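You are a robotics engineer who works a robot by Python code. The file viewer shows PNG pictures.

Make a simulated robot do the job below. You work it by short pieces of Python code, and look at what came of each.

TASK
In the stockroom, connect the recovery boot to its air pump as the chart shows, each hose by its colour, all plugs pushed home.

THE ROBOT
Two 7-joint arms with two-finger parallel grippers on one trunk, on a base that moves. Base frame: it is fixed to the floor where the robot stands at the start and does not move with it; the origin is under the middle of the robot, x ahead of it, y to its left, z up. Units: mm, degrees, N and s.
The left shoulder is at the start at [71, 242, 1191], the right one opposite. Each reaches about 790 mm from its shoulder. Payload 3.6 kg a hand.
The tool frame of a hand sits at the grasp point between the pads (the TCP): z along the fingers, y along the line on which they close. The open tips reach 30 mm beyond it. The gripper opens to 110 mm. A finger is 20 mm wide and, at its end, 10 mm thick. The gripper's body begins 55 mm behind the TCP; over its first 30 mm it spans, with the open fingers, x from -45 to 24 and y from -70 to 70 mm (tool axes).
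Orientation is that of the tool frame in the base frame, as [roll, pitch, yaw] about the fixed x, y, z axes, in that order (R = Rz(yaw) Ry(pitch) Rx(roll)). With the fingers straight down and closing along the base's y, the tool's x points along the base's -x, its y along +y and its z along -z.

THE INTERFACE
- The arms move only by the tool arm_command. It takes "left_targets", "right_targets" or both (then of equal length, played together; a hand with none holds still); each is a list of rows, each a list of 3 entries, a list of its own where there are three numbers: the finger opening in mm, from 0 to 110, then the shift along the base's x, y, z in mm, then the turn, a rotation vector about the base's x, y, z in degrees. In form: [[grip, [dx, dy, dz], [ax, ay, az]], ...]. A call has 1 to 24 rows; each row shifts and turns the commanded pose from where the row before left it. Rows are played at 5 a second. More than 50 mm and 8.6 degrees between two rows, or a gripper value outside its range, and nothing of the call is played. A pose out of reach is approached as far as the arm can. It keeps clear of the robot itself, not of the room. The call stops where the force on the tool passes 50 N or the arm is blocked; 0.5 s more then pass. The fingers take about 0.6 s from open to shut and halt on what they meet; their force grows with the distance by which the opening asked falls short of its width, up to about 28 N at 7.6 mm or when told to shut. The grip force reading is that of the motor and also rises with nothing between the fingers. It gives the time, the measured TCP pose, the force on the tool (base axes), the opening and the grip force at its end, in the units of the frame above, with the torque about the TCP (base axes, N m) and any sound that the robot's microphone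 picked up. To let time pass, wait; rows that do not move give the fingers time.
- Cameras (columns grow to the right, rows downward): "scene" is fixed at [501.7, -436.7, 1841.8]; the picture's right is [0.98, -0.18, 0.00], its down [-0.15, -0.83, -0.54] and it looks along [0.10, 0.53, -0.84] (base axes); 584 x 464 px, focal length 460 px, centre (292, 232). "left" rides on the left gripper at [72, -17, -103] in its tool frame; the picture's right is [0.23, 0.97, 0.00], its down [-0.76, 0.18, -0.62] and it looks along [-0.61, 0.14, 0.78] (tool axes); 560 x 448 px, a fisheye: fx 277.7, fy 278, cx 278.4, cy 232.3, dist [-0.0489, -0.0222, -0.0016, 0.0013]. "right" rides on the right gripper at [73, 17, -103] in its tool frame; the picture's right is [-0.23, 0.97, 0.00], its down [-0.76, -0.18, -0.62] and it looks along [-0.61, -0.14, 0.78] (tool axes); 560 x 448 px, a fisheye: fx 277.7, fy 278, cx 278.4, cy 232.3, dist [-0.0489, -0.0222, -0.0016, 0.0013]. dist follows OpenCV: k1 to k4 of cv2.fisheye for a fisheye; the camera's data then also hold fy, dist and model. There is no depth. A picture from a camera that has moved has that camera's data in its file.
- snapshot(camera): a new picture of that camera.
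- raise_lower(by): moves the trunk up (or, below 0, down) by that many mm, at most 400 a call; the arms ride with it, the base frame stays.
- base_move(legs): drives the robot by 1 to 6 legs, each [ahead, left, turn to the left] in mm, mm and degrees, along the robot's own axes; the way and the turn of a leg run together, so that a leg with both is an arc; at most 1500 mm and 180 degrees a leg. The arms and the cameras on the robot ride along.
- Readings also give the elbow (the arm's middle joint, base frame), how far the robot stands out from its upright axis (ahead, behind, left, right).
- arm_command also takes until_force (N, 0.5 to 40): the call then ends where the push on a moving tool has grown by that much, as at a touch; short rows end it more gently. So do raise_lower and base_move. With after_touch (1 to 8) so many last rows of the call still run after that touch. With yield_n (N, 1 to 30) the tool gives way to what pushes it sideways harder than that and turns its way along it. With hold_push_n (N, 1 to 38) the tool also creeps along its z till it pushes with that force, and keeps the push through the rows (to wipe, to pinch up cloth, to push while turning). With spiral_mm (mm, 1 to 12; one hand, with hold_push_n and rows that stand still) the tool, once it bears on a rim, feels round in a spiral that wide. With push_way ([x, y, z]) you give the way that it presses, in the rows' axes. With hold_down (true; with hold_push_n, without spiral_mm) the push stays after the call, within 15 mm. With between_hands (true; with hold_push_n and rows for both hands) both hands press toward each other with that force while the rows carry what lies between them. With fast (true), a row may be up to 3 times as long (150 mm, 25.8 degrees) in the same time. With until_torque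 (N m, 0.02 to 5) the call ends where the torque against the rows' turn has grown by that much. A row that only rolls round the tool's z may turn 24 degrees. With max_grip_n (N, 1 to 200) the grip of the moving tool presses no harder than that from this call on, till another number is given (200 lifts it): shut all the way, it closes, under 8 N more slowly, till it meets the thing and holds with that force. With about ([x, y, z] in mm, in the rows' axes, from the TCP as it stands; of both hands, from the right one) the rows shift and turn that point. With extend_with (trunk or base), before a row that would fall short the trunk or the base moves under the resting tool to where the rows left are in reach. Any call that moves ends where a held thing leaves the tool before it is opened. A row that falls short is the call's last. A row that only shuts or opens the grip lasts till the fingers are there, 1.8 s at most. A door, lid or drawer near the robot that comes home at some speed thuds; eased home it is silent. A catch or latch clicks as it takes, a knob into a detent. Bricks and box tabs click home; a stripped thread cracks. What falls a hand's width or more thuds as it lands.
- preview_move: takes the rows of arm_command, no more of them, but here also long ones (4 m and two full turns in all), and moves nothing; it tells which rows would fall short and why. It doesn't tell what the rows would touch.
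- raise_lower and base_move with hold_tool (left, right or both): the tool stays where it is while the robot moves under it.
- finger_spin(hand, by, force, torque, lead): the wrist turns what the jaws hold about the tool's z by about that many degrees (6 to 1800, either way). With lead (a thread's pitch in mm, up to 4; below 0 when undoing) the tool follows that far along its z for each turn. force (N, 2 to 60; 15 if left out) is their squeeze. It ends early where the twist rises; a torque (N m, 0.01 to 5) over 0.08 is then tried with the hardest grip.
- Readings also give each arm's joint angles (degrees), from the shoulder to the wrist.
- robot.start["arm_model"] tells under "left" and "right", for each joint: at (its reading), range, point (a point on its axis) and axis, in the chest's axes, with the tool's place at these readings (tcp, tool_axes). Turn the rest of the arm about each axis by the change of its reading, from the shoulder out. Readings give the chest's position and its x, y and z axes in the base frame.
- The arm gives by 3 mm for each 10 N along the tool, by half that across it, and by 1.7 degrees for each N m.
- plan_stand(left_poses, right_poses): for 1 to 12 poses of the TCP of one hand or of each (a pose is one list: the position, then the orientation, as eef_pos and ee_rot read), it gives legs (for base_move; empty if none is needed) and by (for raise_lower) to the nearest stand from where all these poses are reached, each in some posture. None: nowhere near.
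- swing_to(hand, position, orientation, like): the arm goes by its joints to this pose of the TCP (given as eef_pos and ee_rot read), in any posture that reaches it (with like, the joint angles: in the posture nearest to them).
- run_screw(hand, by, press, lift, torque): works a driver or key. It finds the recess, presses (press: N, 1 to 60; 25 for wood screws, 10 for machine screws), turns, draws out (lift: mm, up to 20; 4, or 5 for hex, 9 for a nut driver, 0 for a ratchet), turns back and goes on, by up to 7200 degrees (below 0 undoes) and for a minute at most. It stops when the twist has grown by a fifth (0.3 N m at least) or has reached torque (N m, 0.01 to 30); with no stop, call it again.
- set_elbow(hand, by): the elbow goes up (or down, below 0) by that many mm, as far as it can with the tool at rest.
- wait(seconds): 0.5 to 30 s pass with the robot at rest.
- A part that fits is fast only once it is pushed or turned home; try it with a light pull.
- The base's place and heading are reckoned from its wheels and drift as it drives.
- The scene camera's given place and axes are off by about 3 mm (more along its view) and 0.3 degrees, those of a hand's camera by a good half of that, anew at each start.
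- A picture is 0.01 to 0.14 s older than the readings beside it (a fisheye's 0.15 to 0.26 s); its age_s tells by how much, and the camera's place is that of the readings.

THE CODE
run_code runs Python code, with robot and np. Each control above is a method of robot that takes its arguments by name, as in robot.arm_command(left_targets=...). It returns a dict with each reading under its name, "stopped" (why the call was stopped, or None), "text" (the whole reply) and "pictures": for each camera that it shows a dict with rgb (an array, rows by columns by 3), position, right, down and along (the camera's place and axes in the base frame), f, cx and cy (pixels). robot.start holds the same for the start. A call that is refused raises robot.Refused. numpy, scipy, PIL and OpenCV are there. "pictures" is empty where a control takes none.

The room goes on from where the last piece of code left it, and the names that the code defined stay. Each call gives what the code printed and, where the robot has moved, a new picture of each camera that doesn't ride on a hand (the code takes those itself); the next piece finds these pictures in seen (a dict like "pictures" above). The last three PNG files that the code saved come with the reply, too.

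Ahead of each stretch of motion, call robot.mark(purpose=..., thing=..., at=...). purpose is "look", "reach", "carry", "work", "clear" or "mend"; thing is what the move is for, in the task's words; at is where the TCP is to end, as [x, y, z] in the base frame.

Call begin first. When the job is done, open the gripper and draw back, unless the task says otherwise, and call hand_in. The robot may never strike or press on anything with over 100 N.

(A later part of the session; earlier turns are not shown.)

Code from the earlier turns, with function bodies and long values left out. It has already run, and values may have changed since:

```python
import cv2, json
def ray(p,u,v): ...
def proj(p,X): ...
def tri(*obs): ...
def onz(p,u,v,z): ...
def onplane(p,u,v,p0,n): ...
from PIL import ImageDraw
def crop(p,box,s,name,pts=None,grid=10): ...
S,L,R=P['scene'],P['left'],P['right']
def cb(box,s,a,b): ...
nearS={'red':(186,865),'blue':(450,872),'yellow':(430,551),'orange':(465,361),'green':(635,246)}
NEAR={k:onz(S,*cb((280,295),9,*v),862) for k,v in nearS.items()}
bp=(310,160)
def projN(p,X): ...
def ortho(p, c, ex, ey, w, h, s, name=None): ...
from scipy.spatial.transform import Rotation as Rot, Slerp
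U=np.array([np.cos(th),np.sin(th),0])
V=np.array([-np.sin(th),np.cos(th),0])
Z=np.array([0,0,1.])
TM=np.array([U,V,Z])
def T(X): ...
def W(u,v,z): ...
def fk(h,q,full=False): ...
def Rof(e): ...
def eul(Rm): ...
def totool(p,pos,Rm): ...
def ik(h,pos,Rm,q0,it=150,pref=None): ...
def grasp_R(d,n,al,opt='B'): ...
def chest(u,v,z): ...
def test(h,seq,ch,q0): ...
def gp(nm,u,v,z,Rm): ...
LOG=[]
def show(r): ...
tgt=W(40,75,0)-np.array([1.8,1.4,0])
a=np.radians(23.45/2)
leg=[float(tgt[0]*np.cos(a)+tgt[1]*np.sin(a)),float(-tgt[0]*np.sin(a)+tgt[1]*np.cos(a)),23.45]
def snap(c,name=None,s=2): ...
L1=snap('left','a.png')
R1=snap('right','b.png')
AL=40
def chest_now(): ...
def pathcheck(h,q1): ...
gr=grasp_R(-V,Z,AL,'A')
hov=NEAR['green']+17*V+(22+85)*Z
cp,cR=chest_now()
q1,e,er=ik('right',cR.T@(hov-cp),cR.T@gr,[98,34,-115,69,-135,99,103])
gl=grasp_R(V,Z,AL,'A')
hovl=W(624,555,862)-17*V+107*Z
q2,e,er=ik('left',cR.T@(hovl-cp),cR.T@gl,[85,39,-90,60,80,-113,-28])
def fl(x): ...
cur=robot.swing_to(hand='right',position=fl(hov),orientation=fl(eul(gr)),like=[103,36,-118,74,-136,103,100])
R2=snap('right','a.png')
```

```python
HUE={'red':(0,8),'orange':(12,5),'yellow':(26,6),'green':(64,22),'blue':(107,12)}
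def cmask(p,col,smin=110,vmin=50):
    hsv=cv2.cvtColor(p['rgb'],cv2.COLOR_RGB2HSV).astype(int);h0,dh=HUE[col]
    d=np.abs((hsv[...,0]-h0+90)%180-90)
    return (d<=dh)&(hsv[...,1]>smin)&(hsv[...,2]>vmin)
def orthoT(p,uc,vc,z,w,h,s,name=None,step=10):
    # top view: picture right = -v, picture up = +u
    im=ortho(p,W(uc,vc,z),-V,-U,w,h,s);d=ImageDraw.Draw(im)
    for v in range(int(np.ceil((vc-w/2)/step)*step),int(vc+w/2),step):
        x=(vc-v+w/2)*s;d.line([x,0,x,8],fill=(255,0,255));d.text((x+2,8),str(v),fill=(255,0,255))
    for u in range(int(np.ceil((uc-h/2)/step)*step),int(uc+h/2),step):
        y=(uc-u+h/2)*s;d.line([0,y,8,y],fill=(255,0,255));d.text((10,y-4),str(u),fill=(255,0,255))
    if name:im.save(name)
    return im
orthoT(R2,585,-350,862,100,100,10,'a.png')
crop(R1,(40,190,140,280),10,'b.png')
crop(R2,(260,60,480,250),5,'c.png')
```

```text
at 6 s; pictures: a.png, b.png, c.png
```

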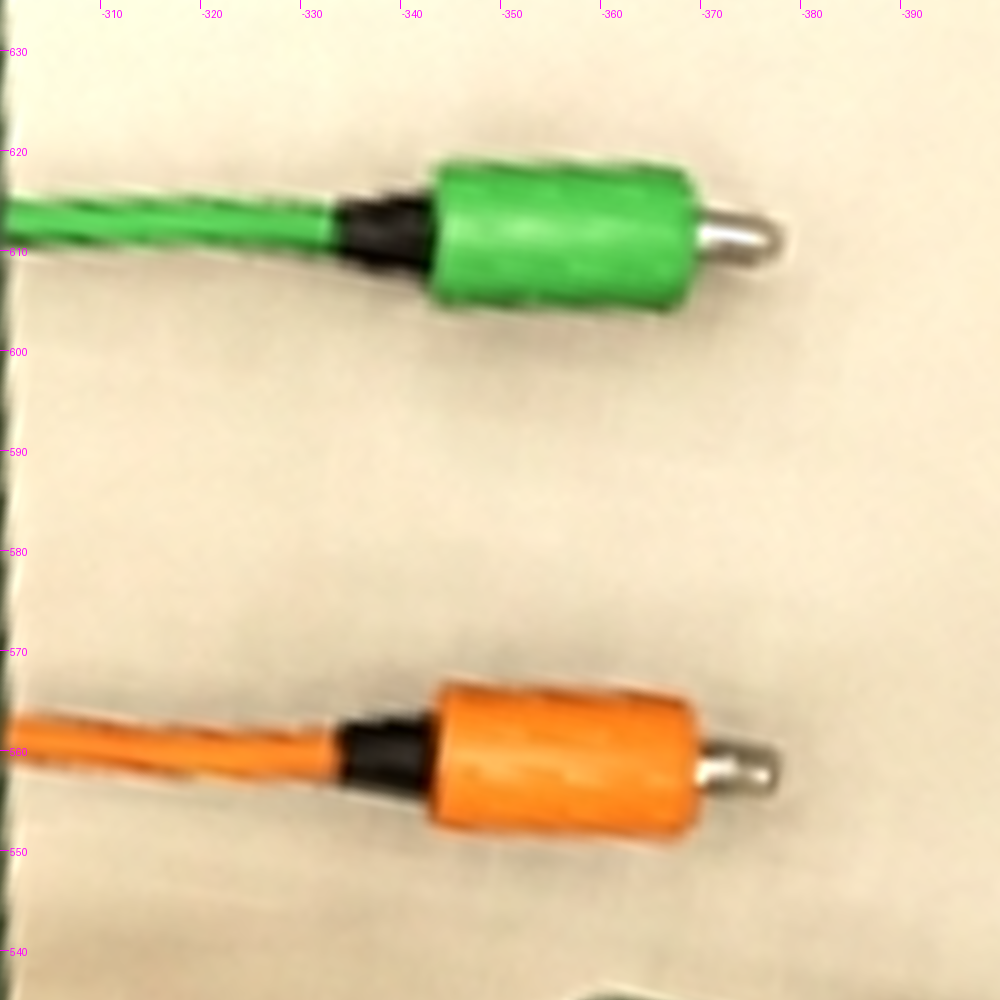

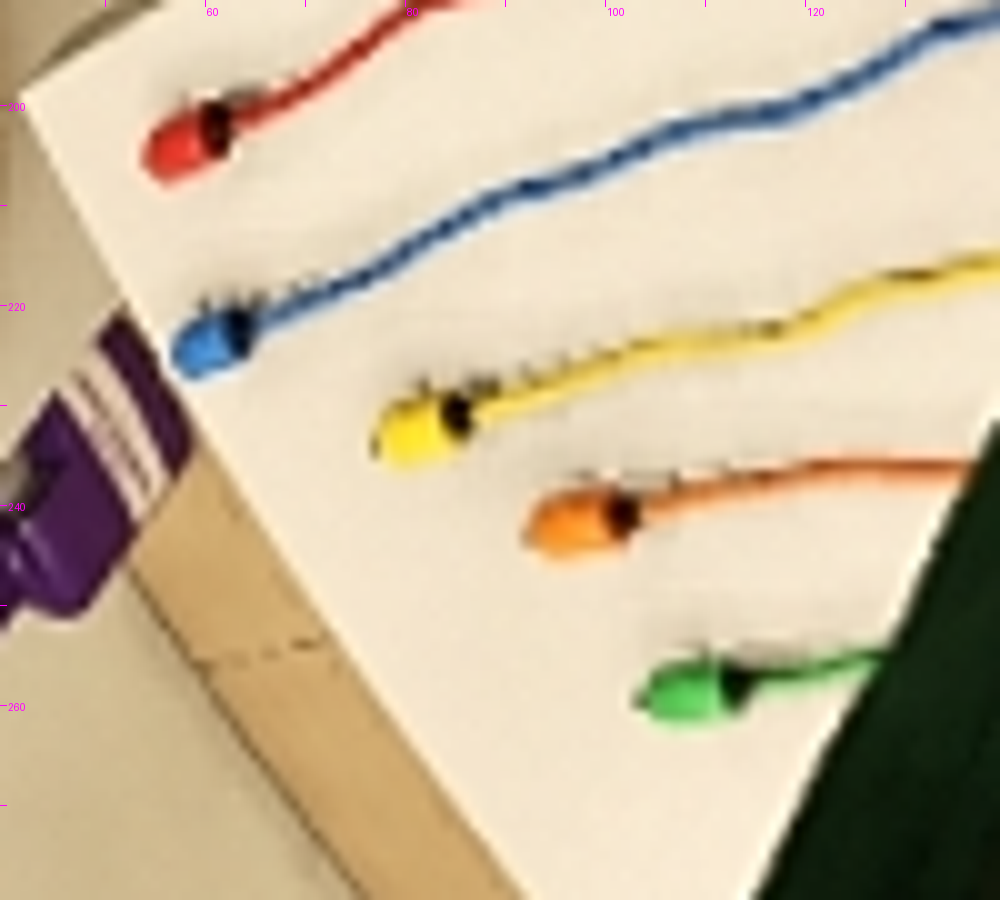

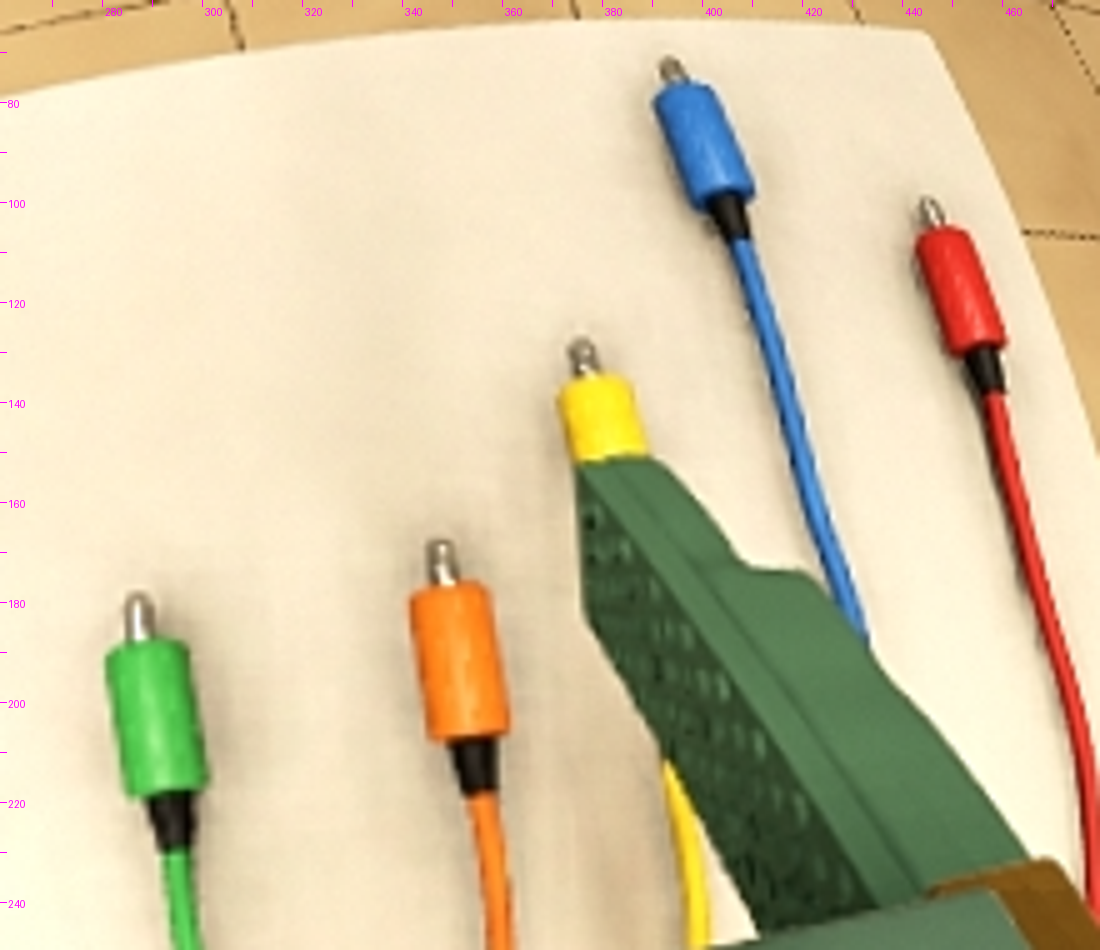

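```python
for k,a,b in [('green',(692,691),(157,718)),('orange',(579,523),(460,661)),('blue',(212,343),(704,145)),('red',(187,146),(961,291))]:
    X,e=tri((R1,*cb((40,190),10,*a)),(R2,*cb((260,60),5,*b)));print(k,T(X),e)
print('corner',[T(x) if i==0 else x for i,x in enumerate(tri((R1,*cb((40,190),10,18,95)),(R2,*cb((260,60),5,930,33))))])
CT={'left':np.array([72,-16.9,-102.6]),'right':np.array([72.5,16.6,-102.7])}
def toolcam(p):
    q=dict(p);q['position']=CT[p['cam']].copy()
    for k in('right','down','along'):q[k]=p['Rt'].T@p[k]
    return q
for p in (R1,R2,L1):
    q=toolcam(p);print(np.round(q['right']*1000),np.round(q['down']*1000),np.round(q['along']*1000))
q=toolcam(R2)
pts=[[x,y,z] for x in(-10,10) for y in(-55,55) for z in(30,0)]+[[10,65,30],[10,-65,30]]
a=crop({**q,'rgb':R2['rgb']},(130,170,210,270),10,'a.png',pts)
b=crop({**q,'rgb':R2['rgb']},(350,135,430,235),10,'b.png',pts)
```

```text
green [ 608.8 -358.6  856.7] [3.3, 3.3]
orange [ 555.5 -358.9  855.9] [2.6, 2.6]
blue [ 478.3 -456.1  854.5] [1.3, 1.3]
red [ 428.7 -418.9  856.3] [1.1, 1.1]
corner [array([ 396.1, -493.6,  847.4]), [0.7, 0.7]]
[-228.  974.    0.] [-761. -178. -623.] [-607. -142.  782.]
[-228.  974.   -3.] [-761. -180. -624.] [-608. -140.  782.]
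[226. 974.  -1.] [-762.  176. -623.] [-607.  141.  782.]
at 6 s; pictures: a.png, b.png
```

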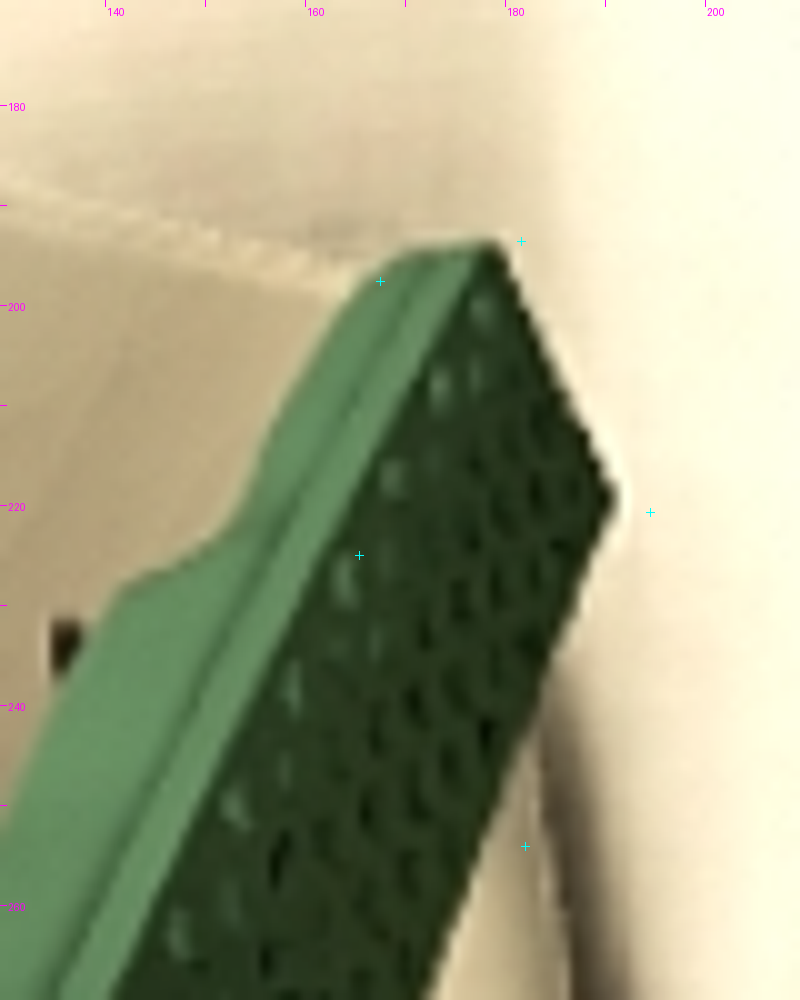

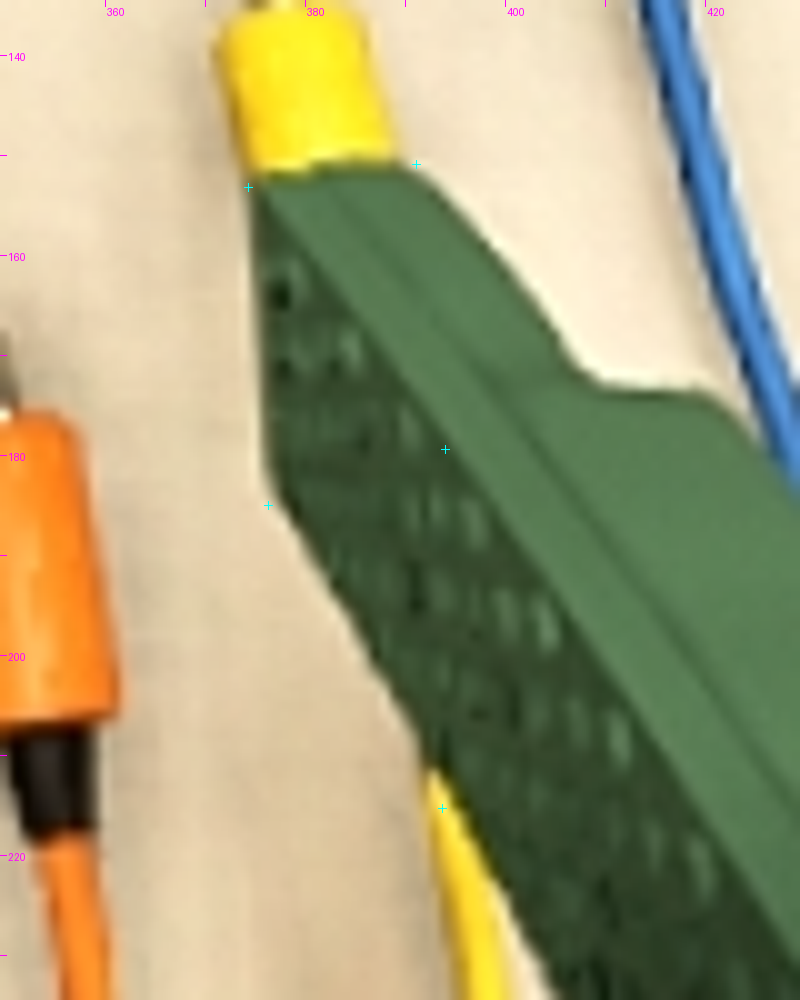

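```python
from scipy.interpolate import CubicSpline, PchipInterpolator
MR={'left':np.array([[.2265,.974,-.001],[-.762,.177,-.623],[-.6068,.1405,.7823]]).T,'right':np.array([[-.2275,.974,-.001],[-.7615,-.1785,-.6232],[-.607,-.141,.782]]).T}
for h in MR: MR[h]=Rot.from_matrix(MR[h]).as_matrix()
CAL={h:(np.zeros(3),np.zeros(3)) for h in MR}   # correction of the mount: shift, rotvec (tool axes)
def fuse(p):
    h=p['cam'];raw=p.setdefault('raw',{k:np.array(p[k]) for k in('position','right','down','along')})
    Rc=Rot.from_matrix(np.array([raw['right'],raw['down'],raw['along']]).T).as_matrix()@MR[h].T
    Rm=Rot.from_matrix([Rc,p['Rt']]).mean().as_matrix()
    pos=(p['tcp']+raw['position']-Rm@CT[h])/2
    p['P']=pos;p['R']=Rm;return place(p)
def place(p):
    h=p['cam'];dp,dr=CAL[h];C=p['R']@Rot.from_rotvec(dr).as_matrix()@MR[h]
    p['position']=p['P']+p['R']@(CT[h]+dp);p['right'],p['down'],p['along']=C.T;return p
def toolcam(p):
    q=dict(p);q['position']=p['R'].T@(p['position']-p['P'])
    for k in('right','down','along'):q[k]=p['R'].T@p[k]
    return q
for p in LOG: fuse(p)
EST={}
def snap(c,name=None,s=2):
    p=robot.snapshot(camera=c)['pictures'][c];p['cam']=c
    if c!='scene':
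        p['tcp']=np.array(cur[c+'_eef_pos']);p['Rt']=Rof(cur[c+'_ee_rot']);p['grip']=cur[c+'_grip_width']
        fuse(p);EST[c]=(p['P'],p['R'])
    LOG.append(p)
    if name: crop(p,(0,0,p['rgb'].shape[1],p['rgb'].shape[0]),s,name,grid=20)
    return p
EST['right']=(R2['P'],R2['R']);EST['left']=(L1['P'],L1['R'])
GRIP={'left':110.,'right':110.}
def plan(h,wps,v=40,w=7.5,grip=None,gspan=(0,1),start=None,nmin=2):
    # smooth path through way points (pos,R); returns rows
    p0,R0=start or EST[h];ps=[p0]+[np.array(a[0],float) for a in wps];Rs=[R0]+[a[1] for a in wps]
    seg=[max(np.linalg.norm(ps[i+1]-ps[i])/v,np.degrees(Rot.from_matrix(Rs[i+1]@Rs[i].T).magnitude())/w,1e-3) for i in range(len(wps))]
    s=np.r_[0,np.cumsum(seg)];tot=s[-1]
    fp=PchipInterpolator(s,np.array([T(x) for x in ps]));sl=Slerp(s,Rot.from_matrix(Rs))
    for n in range(max(nmin,int(np.ceil(tot))),80):
        k=np.arange(n)+.5;vel=np.minimum(1,np.minimum((k+.3)/2.3,(n-k)/2.5));t=np.r_[0,np.cumsum(vel)];t=np.clip(t/t[-1]*tot,0,tot)
        P_=fp(t)@TM;Q=sl(t);dP=np.diff(P_,axis=0);dR=np.degrees((Q[1:]*Q[:-1].inv()).as_rotvec())
        if np.linalg.norm(dP,axis=1).max()<=min(v*1.15,49) and np.linalg.norm(dR,axis=1).max()<=min(w*1.12,8.5):break
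    g0=GRIP[h];g1=g0 if grip is None else grip
    fr=np.clip((t[1:]/tot-gspan[0])/(gspan[1]-gspan[0]),0,1)
    return [[float(g0+(g1-g0)*f),fl(a),fl(b)] for f,a,b in zip(fr,dP,dR)]
def act(h,rows,quiet=False,**kw):
    global cur
    for i in range(0,len(rows),24):
        cur=robot.arm_command(**{h+'_targets':rows[i:i+24]},**kw)
        if cur['stopped']:break
    GRIP[h]=rows[-1][0]
    p=snap(h)
    if not quiet:
        print(h,'n',len(rows),'stopped:',cur['stopped'],'t',cur['t'],'| uvz',T(p['P']),'F',T(cur[h+'_force']),'grip',cur[h+'_grip_width'],cur[h+'_gripper_force'],'q',np.array(cur[h+'_joint angles']).round(0))
        known=('t:','left_','right_','trunk','robot x','stands','chest')
        ex=[l for l in cur['text'].split('\n') if not l.startswith(known)]
        if ex:print('  ',ex)
    return p
def yawed(d,deg): return Rot.from_rotvec(Z*np.radians(deg)).apply(d)
d=yawed(-V,-1.5);g=grasp_R(d,Z,AL,'A')
G=W(611.7,-356.6,860)
rows=plan('right',[(G-17*d+(23+22)*Z,g)],v=25,grip=34)
print(np.array([r_[1] for r_ in rows]))
R3=act('right',rows)
print(T(G-17*d+45*Z))
crop(R3,(0,0,560,448),2,'a.png',grid=20)
```

```text
[[  0.7  -0.5 -11.6]
 [  1.5  -1.2 -26. ]
 [  1.2  -0.9 -19.9]
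 [  0.4  -0.3  -6.6]]
right n 4 stopped: None t 7.6 | uvz [ 612.5 -339.6  904.4] F [0.3 0.4 0.1] grip 34.2 0.2 q [ 100.   35. -122.   69. -142.  105.   99.]
   ["right joints allow a turn about the tool's z of: [80.0, -280.0]"]
[ 612.1 -339.6  905. ]
at 8 s; pictures: scene, a.png
```

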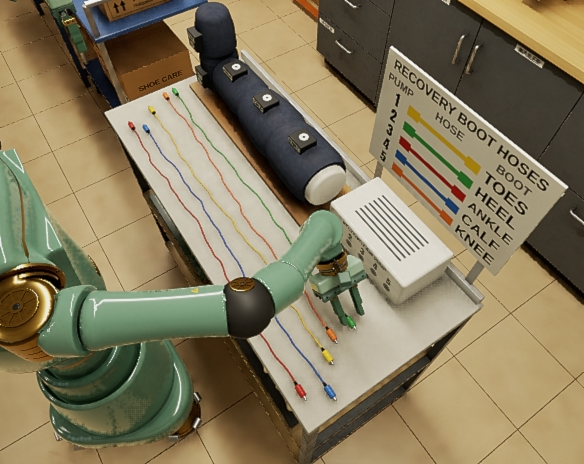

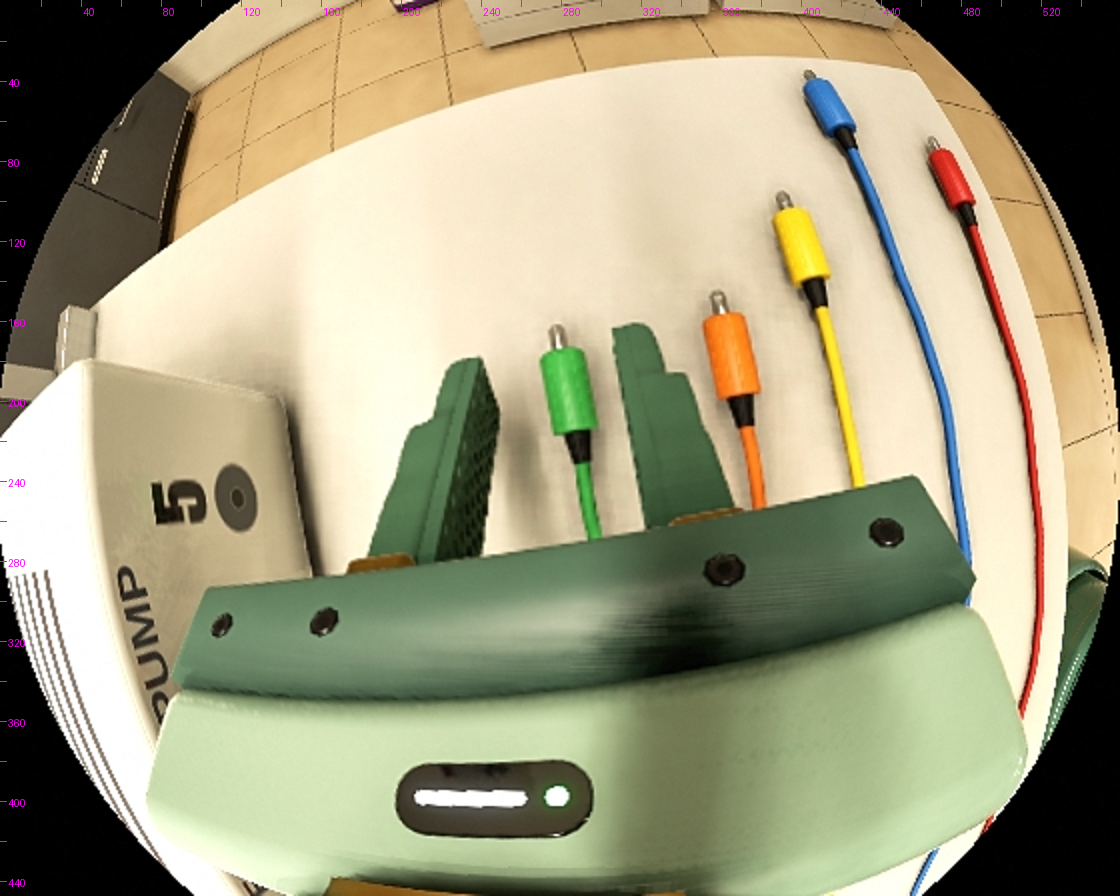

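```python
from scipy.optimize import least_squares
from scipy import ndimage as ndi
def blob(p,col,X=None,uv=None,smin=120):
    m=cmask(p,col,smin).astype('u1');n,lab,stt,cen=cv2.connectedComponentsWithStats(m,connectivity=4)
    if uv is None: uv=proj(p,X)
    ok=[i for i in range(1,n) if stt[i,4]>25]
    i=min(ok,key=lambda i:np.linalg.norm(cen[i]-uv));return cen[i],lab==i
def edgepts(p,m):
    # sub-pixel outline of a blob from its chroma
    rgb=p['rgb'].astype(float);c=np.median(rgb[m],0);c=c/c.sum()
    ring=ndi.binary_dilation(m,iterations=4)&~ndi.binary_dilation(m,iterations=2)
    ys,xs=np.nonzero(ndi.binary_dilation(m,iterations=2));x0,x1,y0,y1=xs.min()-2,xs.max()+3,ys.min()-2,ys.max()+3
    a=ndi.gaussian_filter(m[y0:y1,x0:x1].astype('f4'),.7);a=cv2.resize(a,None,fx=6,fy=6,interpolation=cv2.INTER_CUBIC)
    cs,_=cv2.findContours((a>.5).astype('u1'),cv2.RETR_EXTERNAL,cv2.CHAIN_APPROX_NONE);c=max(cs,key=len)[::5,0].astype(float)
    return (c+.5)/6-.5+[x0,y0]
def cylpts(c,d,Lh=13,r=7,n=24):
    d=d/np.linalg.norm(d);a=np.cross(d,[.3,.2,.9]);a/=np.linalg.norm(a);b=np.cross(d,a);t=np.linspace(0,2*np.pi,n,endpoint=False)
    ring=r*(np.cos(t)[:,None]*a+np.sin(t)[:,None]*b)
    return np.vstack([c+ring+Lh*d,c+ring-Lh*d])
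def hull_d(p,pts3,e):
    u,v=projN(p,pts3);H=cv2.convexHull(np.c_[u,v].astype('f4'),returnPoints=False)[:,0];Hh=np.c_[u,v][H];A=Hh;B=np.roll(Hh,-1,0)
    t=B-A;t/=np.linalg.norm(t,axis=1)[:,None]+1e-9;nn=np.c_[t[:,1],-t[:,0]];nn*=np.sign(((A-Hh.mean(0))*nn).sum(1))[:,None]
    return (((e[:,None]-A[None])*nn[None]).sum(2)).max(1)
def fitplug(ps,col,X0,d0,z=None,dims=(13,7),freedims=False):
    E=[edgepts(p,blob(p,col,X0)[1]) for p in ps]
    def un(x):
        c=np.array([x[0],x[1],x[2] if z is None else z]);return c,yawed(d0,x[3]),((x[4],x[5]) if freedims else dims)
    def f(x):
        c,d,dm=un(x);return np.concatenate([hull_d(p,cylpts(c,d,*dm),e) for p,e in zip(ps,E)])
    s=least_squares(f,[*X0,0,*dims],loss='soft_l1',f_scale=.5,diff_step=None,x_scale=1.)
    c,d,dm=un(s.x);return c,d,s.x[3],np.array(dm),float(np.sqrt(np.mean(s.fun**2)))
for k in('green','orange','blue','red'):
    c,d_,yw,dm,rms=fitplug([R2,R3],k,NEAR[k]+W(2,-4,0),-V,freedims=True);print(k,T(c),round(yw,1),dm,round(rms,2))
    a,b=blob(R2,k,c)[0],blob(R3,k,c)[0];X,e=tri((R2,*a),(R3,*b));print('   tri',T(X),e)
```

```text
green [ 610.1 -354.   879.9] -1.2 [10.8  6.1] 0.56
   tri [ 608.6 -351.7  896.6] [0.1, 0.1]
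orange [ 557.4 -358.8  850.8] -2.5 [13.3  7.8] 0.72
   tri [ 558.8 -357.4  858. ] [0.8, 0.8]
blue [ 480.6 -455.5  856. ] -1.0 [10.8  6.7] 0.75
   tri [ 481.7 -454.1  857.6] [0.5, 0.5]
red [ 429.  -419.7  854.1] -2.1 [12.2  7.5] 0.53
   tri [ 429.3 -419.4  854.1] [0.4, 0.4]
at 8 s; pictures: none, as the robot has not moved
```

```python
def showfit(p,c,d,name,half=45,s=8,extra=None,E=None):
    uv=proj(p,c);box=tuple(int(a) for a in(uv[0]-half,uv[1]-half,uv[0]+half,uv[1]+half))
    im=crop(p,box,s,None);dr=ImageDraw.Draw(im)
    def poly(pts,colr):
        u,v=projN(p,pts);H=cv2.convexHull(np.c_[u,v].astype('f4'))[:,0];H=(H-box[:2]+.5)*s
        dr.line([tuple(a) for a in np.vstack([H,H[:1]])],fill=colr)
    poly(cylpts(c,d),(255,0,255));poly(cylpts(c+17.5*d,d,4.5,2.5),(255,0,0))
    if E is not None:
        for e in E: a=(e-box[:2]+.5)*s;dr.ellipse([a[0]-1,a[1]-1,a[0]+1,a[1]+1],fill=(0,0,255))
    if extra is not None:
        for X in extra:
            a=(proj(p,X)-box[:2]+.5)*s;dr.line([a[0]-5,a[1],a[0]+5,a[1]],fill=(0,255,255));dr.line([a[0],a[1]-5,a[0],a[1]+5],fill=(0,255,255))
    if name: im.save(name)
    return im
c,d_,yw,dm,rms=fitplug([R3],'green',G,-V,z=857);print(T(c),yw,rms)
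showfit(R3,c,d_,'a.png',E=edgepts(R3,blob(R3,'green',c)[1]))
c2,d2,yw,dm,rms=fitplug([R3],'orange',W(558,-357,857),-V,z=857);print(T(c2),yw,rms)
showfit(R3,c2,d2,'b.png',E=edgepts(R3,blob(R3,'orange',c2)[1]))
```

```text
[ 612.2 -358.2  857. ] -1.1952453439448816 0.703281799310551
[ 558.8 -358.1  857. ] -2.267250749886666 0.7374959538628612
at 8 s; pictures: a.png, b.png
```

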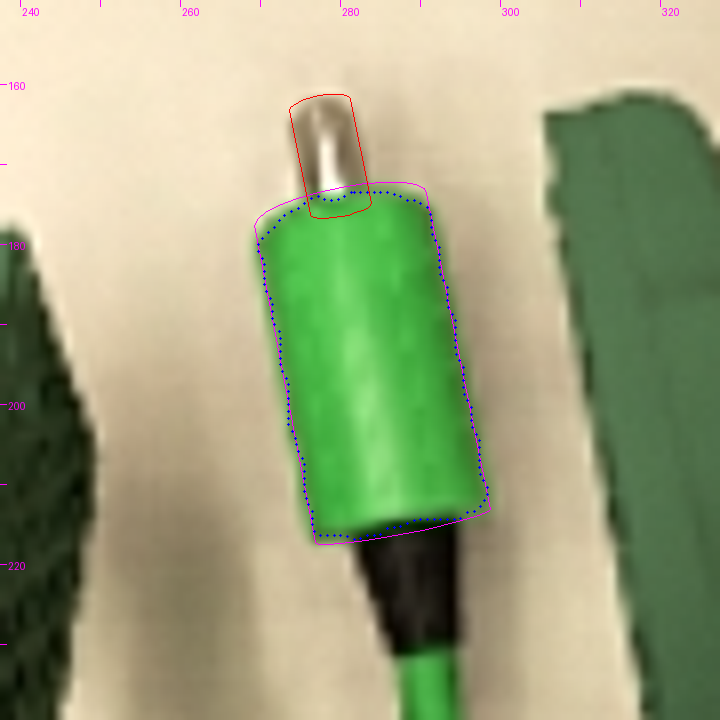

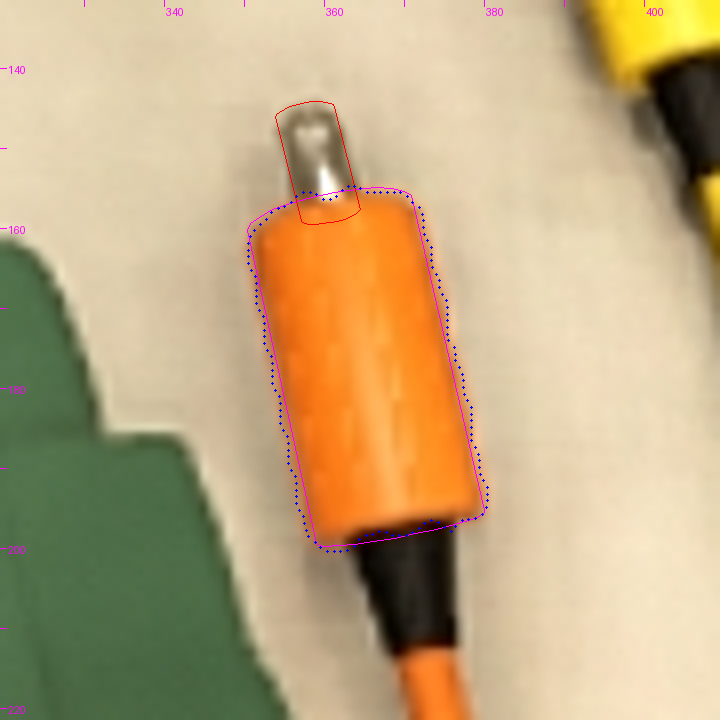

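```python
CAL['right']=(np.array([0,.7,0]),np.zeros(3))
for p in LOG:
    if p['cam']!='scene':place(p)
c,d,yw,dm,rms=fitplug([R3],'green',G,-V,z=857);print(T(c),yw)
g=grasp_R(d,Z,AL,'A');tg=c-17*d;p0,R0=EST['right']
dxy=(tg-p0)*[1,1,0];dr=np.degrees(Rot.from_matrix(g@R0.T).as_rotvec())
dz=[-5,-5,-5,-3,-2,-1.5,-1.5,-1.5,-1.5,-1.5,-1.5]
rows=[[34,fl(dxy/3*(i<3)+Z*a),fl(dr/3*(i<3))] for i,a in enumerate(dz)]
R4=act('right',rows,until_force=3)
crop(R4,(200,120,360,280),6,'a.png')
```

```text
[ 611.5 -358.2  857. ] -1.1952772797110651
right n 11 stopped: stopped in row 11 (right hand): the force on the tool changed by as much as was asked; the commanded pose now lies on the row's line, as far along as the tool got t 10.3 | uvz [ 611.2 -342.2  879.9] F [-1.  -0.1  1.9] grip 34.1 0.8 q [  96.   34. -121.   68. -143.  102.  101.]
   ["right joints allow a turn about the tool's z of: [80.0, -280.0]", "stopped in row 11 (right hand): the force on the tool changed by as much as was asked; the commanded pose now lies on the row's line, as far along as the tool got"]
at 10 s; pictures: scene, a.png
```

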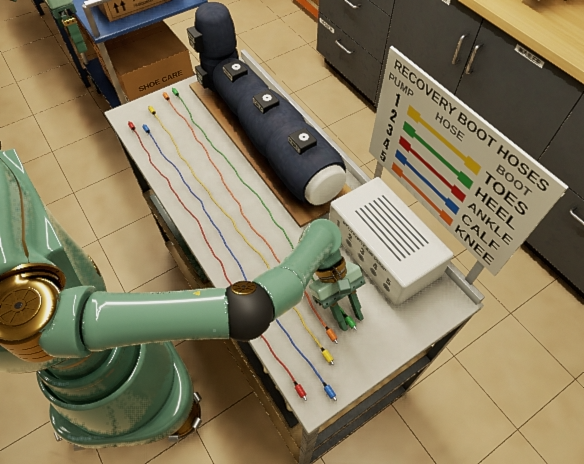

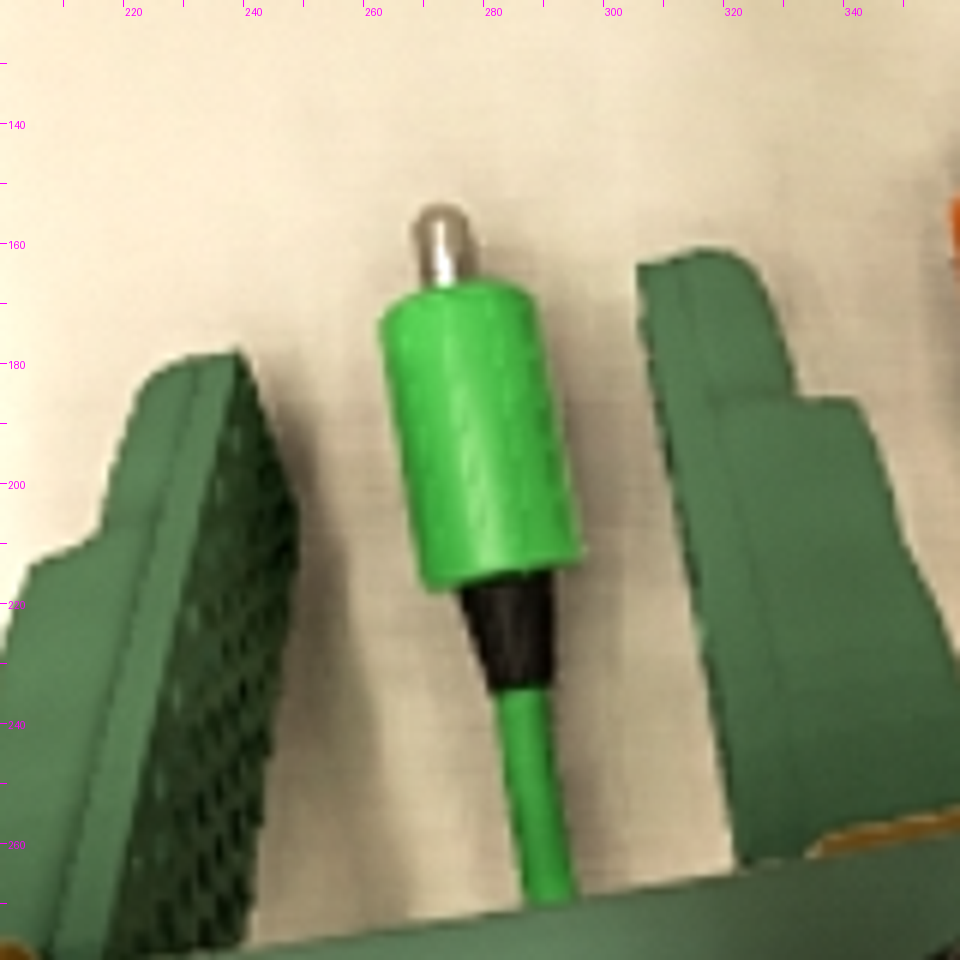

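```python
c,d,yw,dm,rms=fitplug([R4],'green',G,-V,z=857.4);print(T(c),yw,'in tool',R4['R'].T@(c-R4['P']),R4['R'].T@d*100)
R5=act('right',[[22,[0,0,.7],[0,0,0]],[0,[0,0,0],[0,0,0]]])
crop(R5,(200,120,360,280),6,'a.png',pts=[c+22*d,c+13*d,c-13*d])
```

```text
[ 610.5 -358.4  857.4] -1.3954224354695568 in tool [-1.9  0.5 27.7] [77.   0.8 63.8]
right n 2 stopped: None t 11.6 | uvz [ 611.3 -341.8  880.4] F [0.6 0.5 0.6] grip 13.8 27.9 q [  96.   34. -121.   68. -143.  102.  100.]
   ["right joints allow a turn about the tool's z of: [80.0, -280.0]"]
at 12 s; pictures: scene, a.png
```

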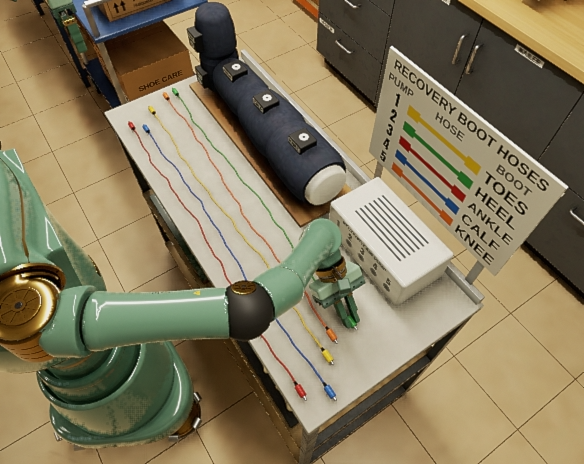

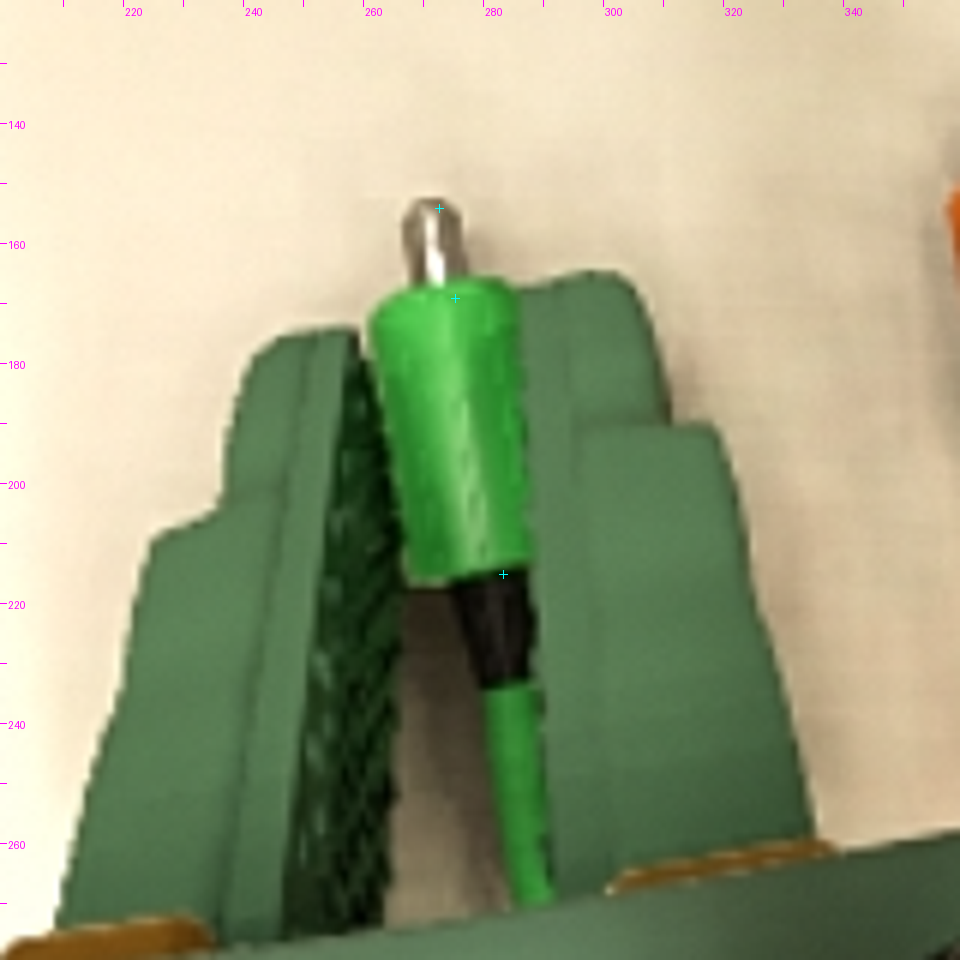

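```python
def findsock(p,uv,rad=14,name=None):
    # centroid of the dark disc round uv
    g_=cv2.cvtColor(p['rgb'],cv2.COLOR_RGB2GRAY).astype(float);x,y=int(round(uv[0])),int(round(uv[1]))
    sub=g_[y-rad*2:y+rad*2+1,x-rad*2:x+rad*2+1];return sub
crop(R3,(85,220,145,280),12,'a.png');crop(R5,(85,220,145,290),12,'b.png')
ZP=857.4
cur_pl={}
for k in('orange','yellow','blue','red'):
    c_,d_,yw,dm,rms=fitplug([R3],k,NEAR[k]+W(2,-4,-5),-V,z=ZP);cur_pl[k]=c_
    print(k,T(c_),round(yw,1),'scene',T(onz(S,*cb((280,295),9,*nearS[k]),ZP)))
print('green',T(c),T(onz(S,*cb((280,295),9,*nearS['green']),ZP)))
```

```text
orange [ 558.1 -358.1  857.4] -2.2 scene [ 557.7 -352.1  857.4]
yellow [ 521.9 -391.6  857.4] -0.7 scene [ 522.5 -385.6  857.4]
blue [ 480.9 -452.2  857.4] -1.5 scene [ 482.1 -448.8  857.4]
red [ 431.4 -418.3  857.4] -2.4 scene [ 432.3 -413.7  857.4]
green [ 610.5 -358.4  857.4] [ 610.9 -351.7  857.4]
at 12 s; pictures: a.png, b.png
```

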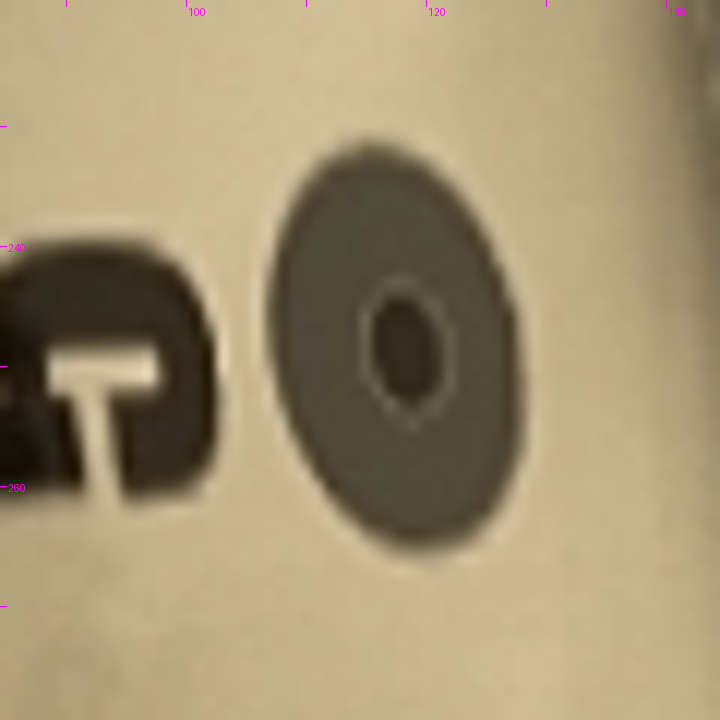

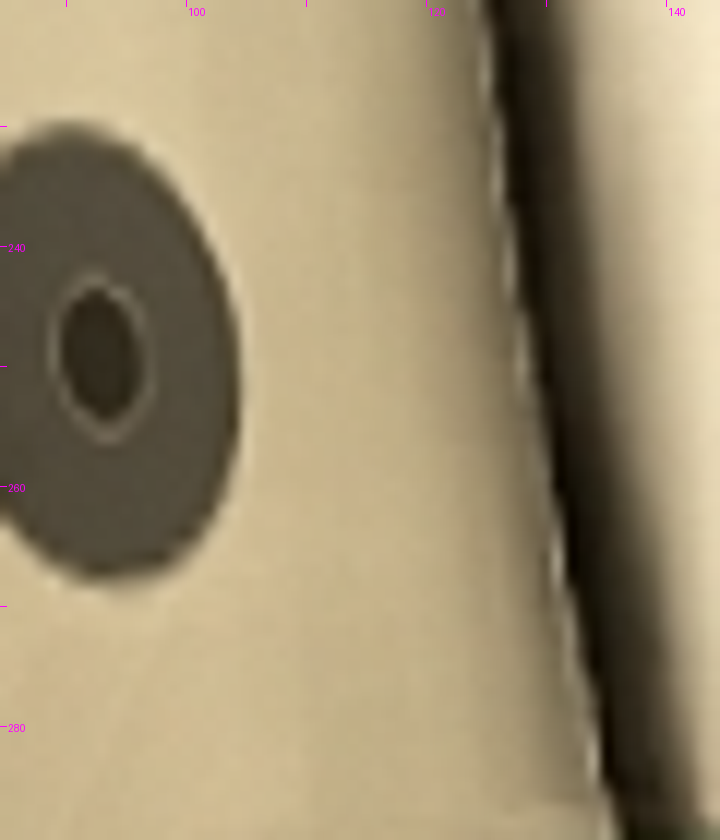

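```python
S2=dict(S);S2['position']=S['position']+W(-.4,-6,0)
o3=(R3,*cb((85,220),12,405,351));o5=(R5,*cb((85,220),12,101,356));oS=(S2,*cb(bp,7,535,891))
for obs in((o3,o5),(o3,o5,oS)):
    X,e=tri(*obs);print(T(X),e)
uF=T(X)[0]
for i,q in enumerate([(191,485),(272,581),(356,680),(443,783),(535,891)]):
    print(i+1,T(onplane(S2,*cb(bp,7,*q),W(uF,0,0),U)),T(onz(S2,*cb(bp,7,*q),X[2])))
print('top edge',T(onz(S2,*cb(bp,7,145,305),950)),T(onz(S2,*cb(bp,7,660,892),950)))
print('vent',[T(onz(S2,*cb(bp,7,*a),950)) for a in[(318,354),(633,706),(507,248),(828,582)]])
HOLD={'right':(np.array([-2.1,0,28.1]),np.array([np.cos(np.radians(AL)),0,np.sin(np.radians(AL))]))}
TIP=22.5
def tip_pose(h,tip,d,n):
    # TCP pose that puts the pin's tip at tip, pointing along d, with the hand's back on the side n
    c_t,d_t=HOLD[h];y=np.array([0,1.,0]);n_t=np.cross(y,d_t);n_t/=np.linalg.norm(n_t)
    n=n-(n@d)*d;n=n/np.linalg.norm(n)
    Rm=np.array([d,n,np.cross(d,n)]).T@np.array([d_t,n_t,np.cross(d_t,n_t)])
    return tip-Rm@(c_t+TIP*d_t),Rm
def tip_now(h):
    c_t,d_t=HOLD[h];p,Rm=EST[h];return p+Rm@(c_t+TIP*d_t),Rm@d_t
pre=tip_pose('right',W(724-32,-200,881),U,Z);print(T(pre[0]),eul(pre[1]),eul(grasp_R(U,Z,AL,'A')))
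p0,R0=EST['right']
def mid(Ra,Rb,f): return Slerp([0,1],Rot.from_matrix([Ra,Rb]))(f).as_matrix()
wps=[(p0+W(0,4,28),mid(R0,pre[1],.03)),(W(625,-265,925),mid(R0,pre[1],.55)),pre]
rows=plan('right',wps,v=30);print(len(rows))
print(robot.preview_move(right_targets=rows)['text'])
```

```text
[ 720.5 -346.9  890.2] [0.5, 0.5]
[ 717.  -346.2  894.1] [0.3, 0.9, 0.6]
1 [ 717.  -159.6  897.6] [ 718.6 -158.   894.1]
2 [ 717.  -206.1  896.7] [ 718.2 -204.9  894.1]
3 [ 717.  -252.5  896.1] [ 717.9 -251.7  894.1]
4 [ 717.  -298.8  895.3] [ 717.6 -298.4  894.1]
5 [ 717.  -345.9  895. ] [ 717.4 -345.6  894.1]
top edge [ 723.9 -116.9  950. ] [ 723.5 -382.4  950. ]
vent [array([ 760.4, -165.9,  950. ]), array([ 759.3, -328.6,  950. ]), array([ 842.4, -166.9,  950. ]), array([ 841.9, -328.8,  950. ])]
[ 653.  -200.   903.9] [180.  -40.   23.3] [180.  -40.   23.3]
14
every row is in reach
at 12 s; pictures: scene
```

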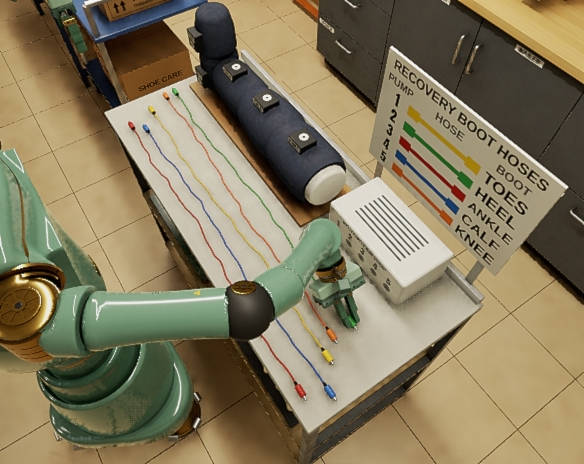

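```python
pre=tip_pose('right',W(688,-203,888),U,Z)
robot.mark(purpose='carry',thing='green hose plug to pump socket 2',at=fl(pre[0]+32*U))
wps=[(p0+W(0,4,28),mid(R0,pre[1],.03)),(W(623,-265,928),mid(R0,pre[1],.55)),pre]
R6=act('right',plan('right',wps,v=30))
print(T(tip_now('right')[0]))
crop(R6,(0,0,560,448),2,'a.png',grid=20,pts=[tip_now('right')[0]]);crop(R6,(200,60,360,240),6,'b.png',pts=[tip_now('right')[0]])
```

```text
right n 14 stopped: None t 14.9 | uvz [ 649.3 -204.   910. ] F [ 0.6 -0.1 -0.3] grip 13.8 28.0 q [ 102.   47. -121.   98. -150.   51.   66.]
   ["right joints allow a turn about the tool's z of: [140.0, -260.0]"]
[ 688.3 -203.9  887.1]
at 15 s; pictures: scene, a.png, b.png
```

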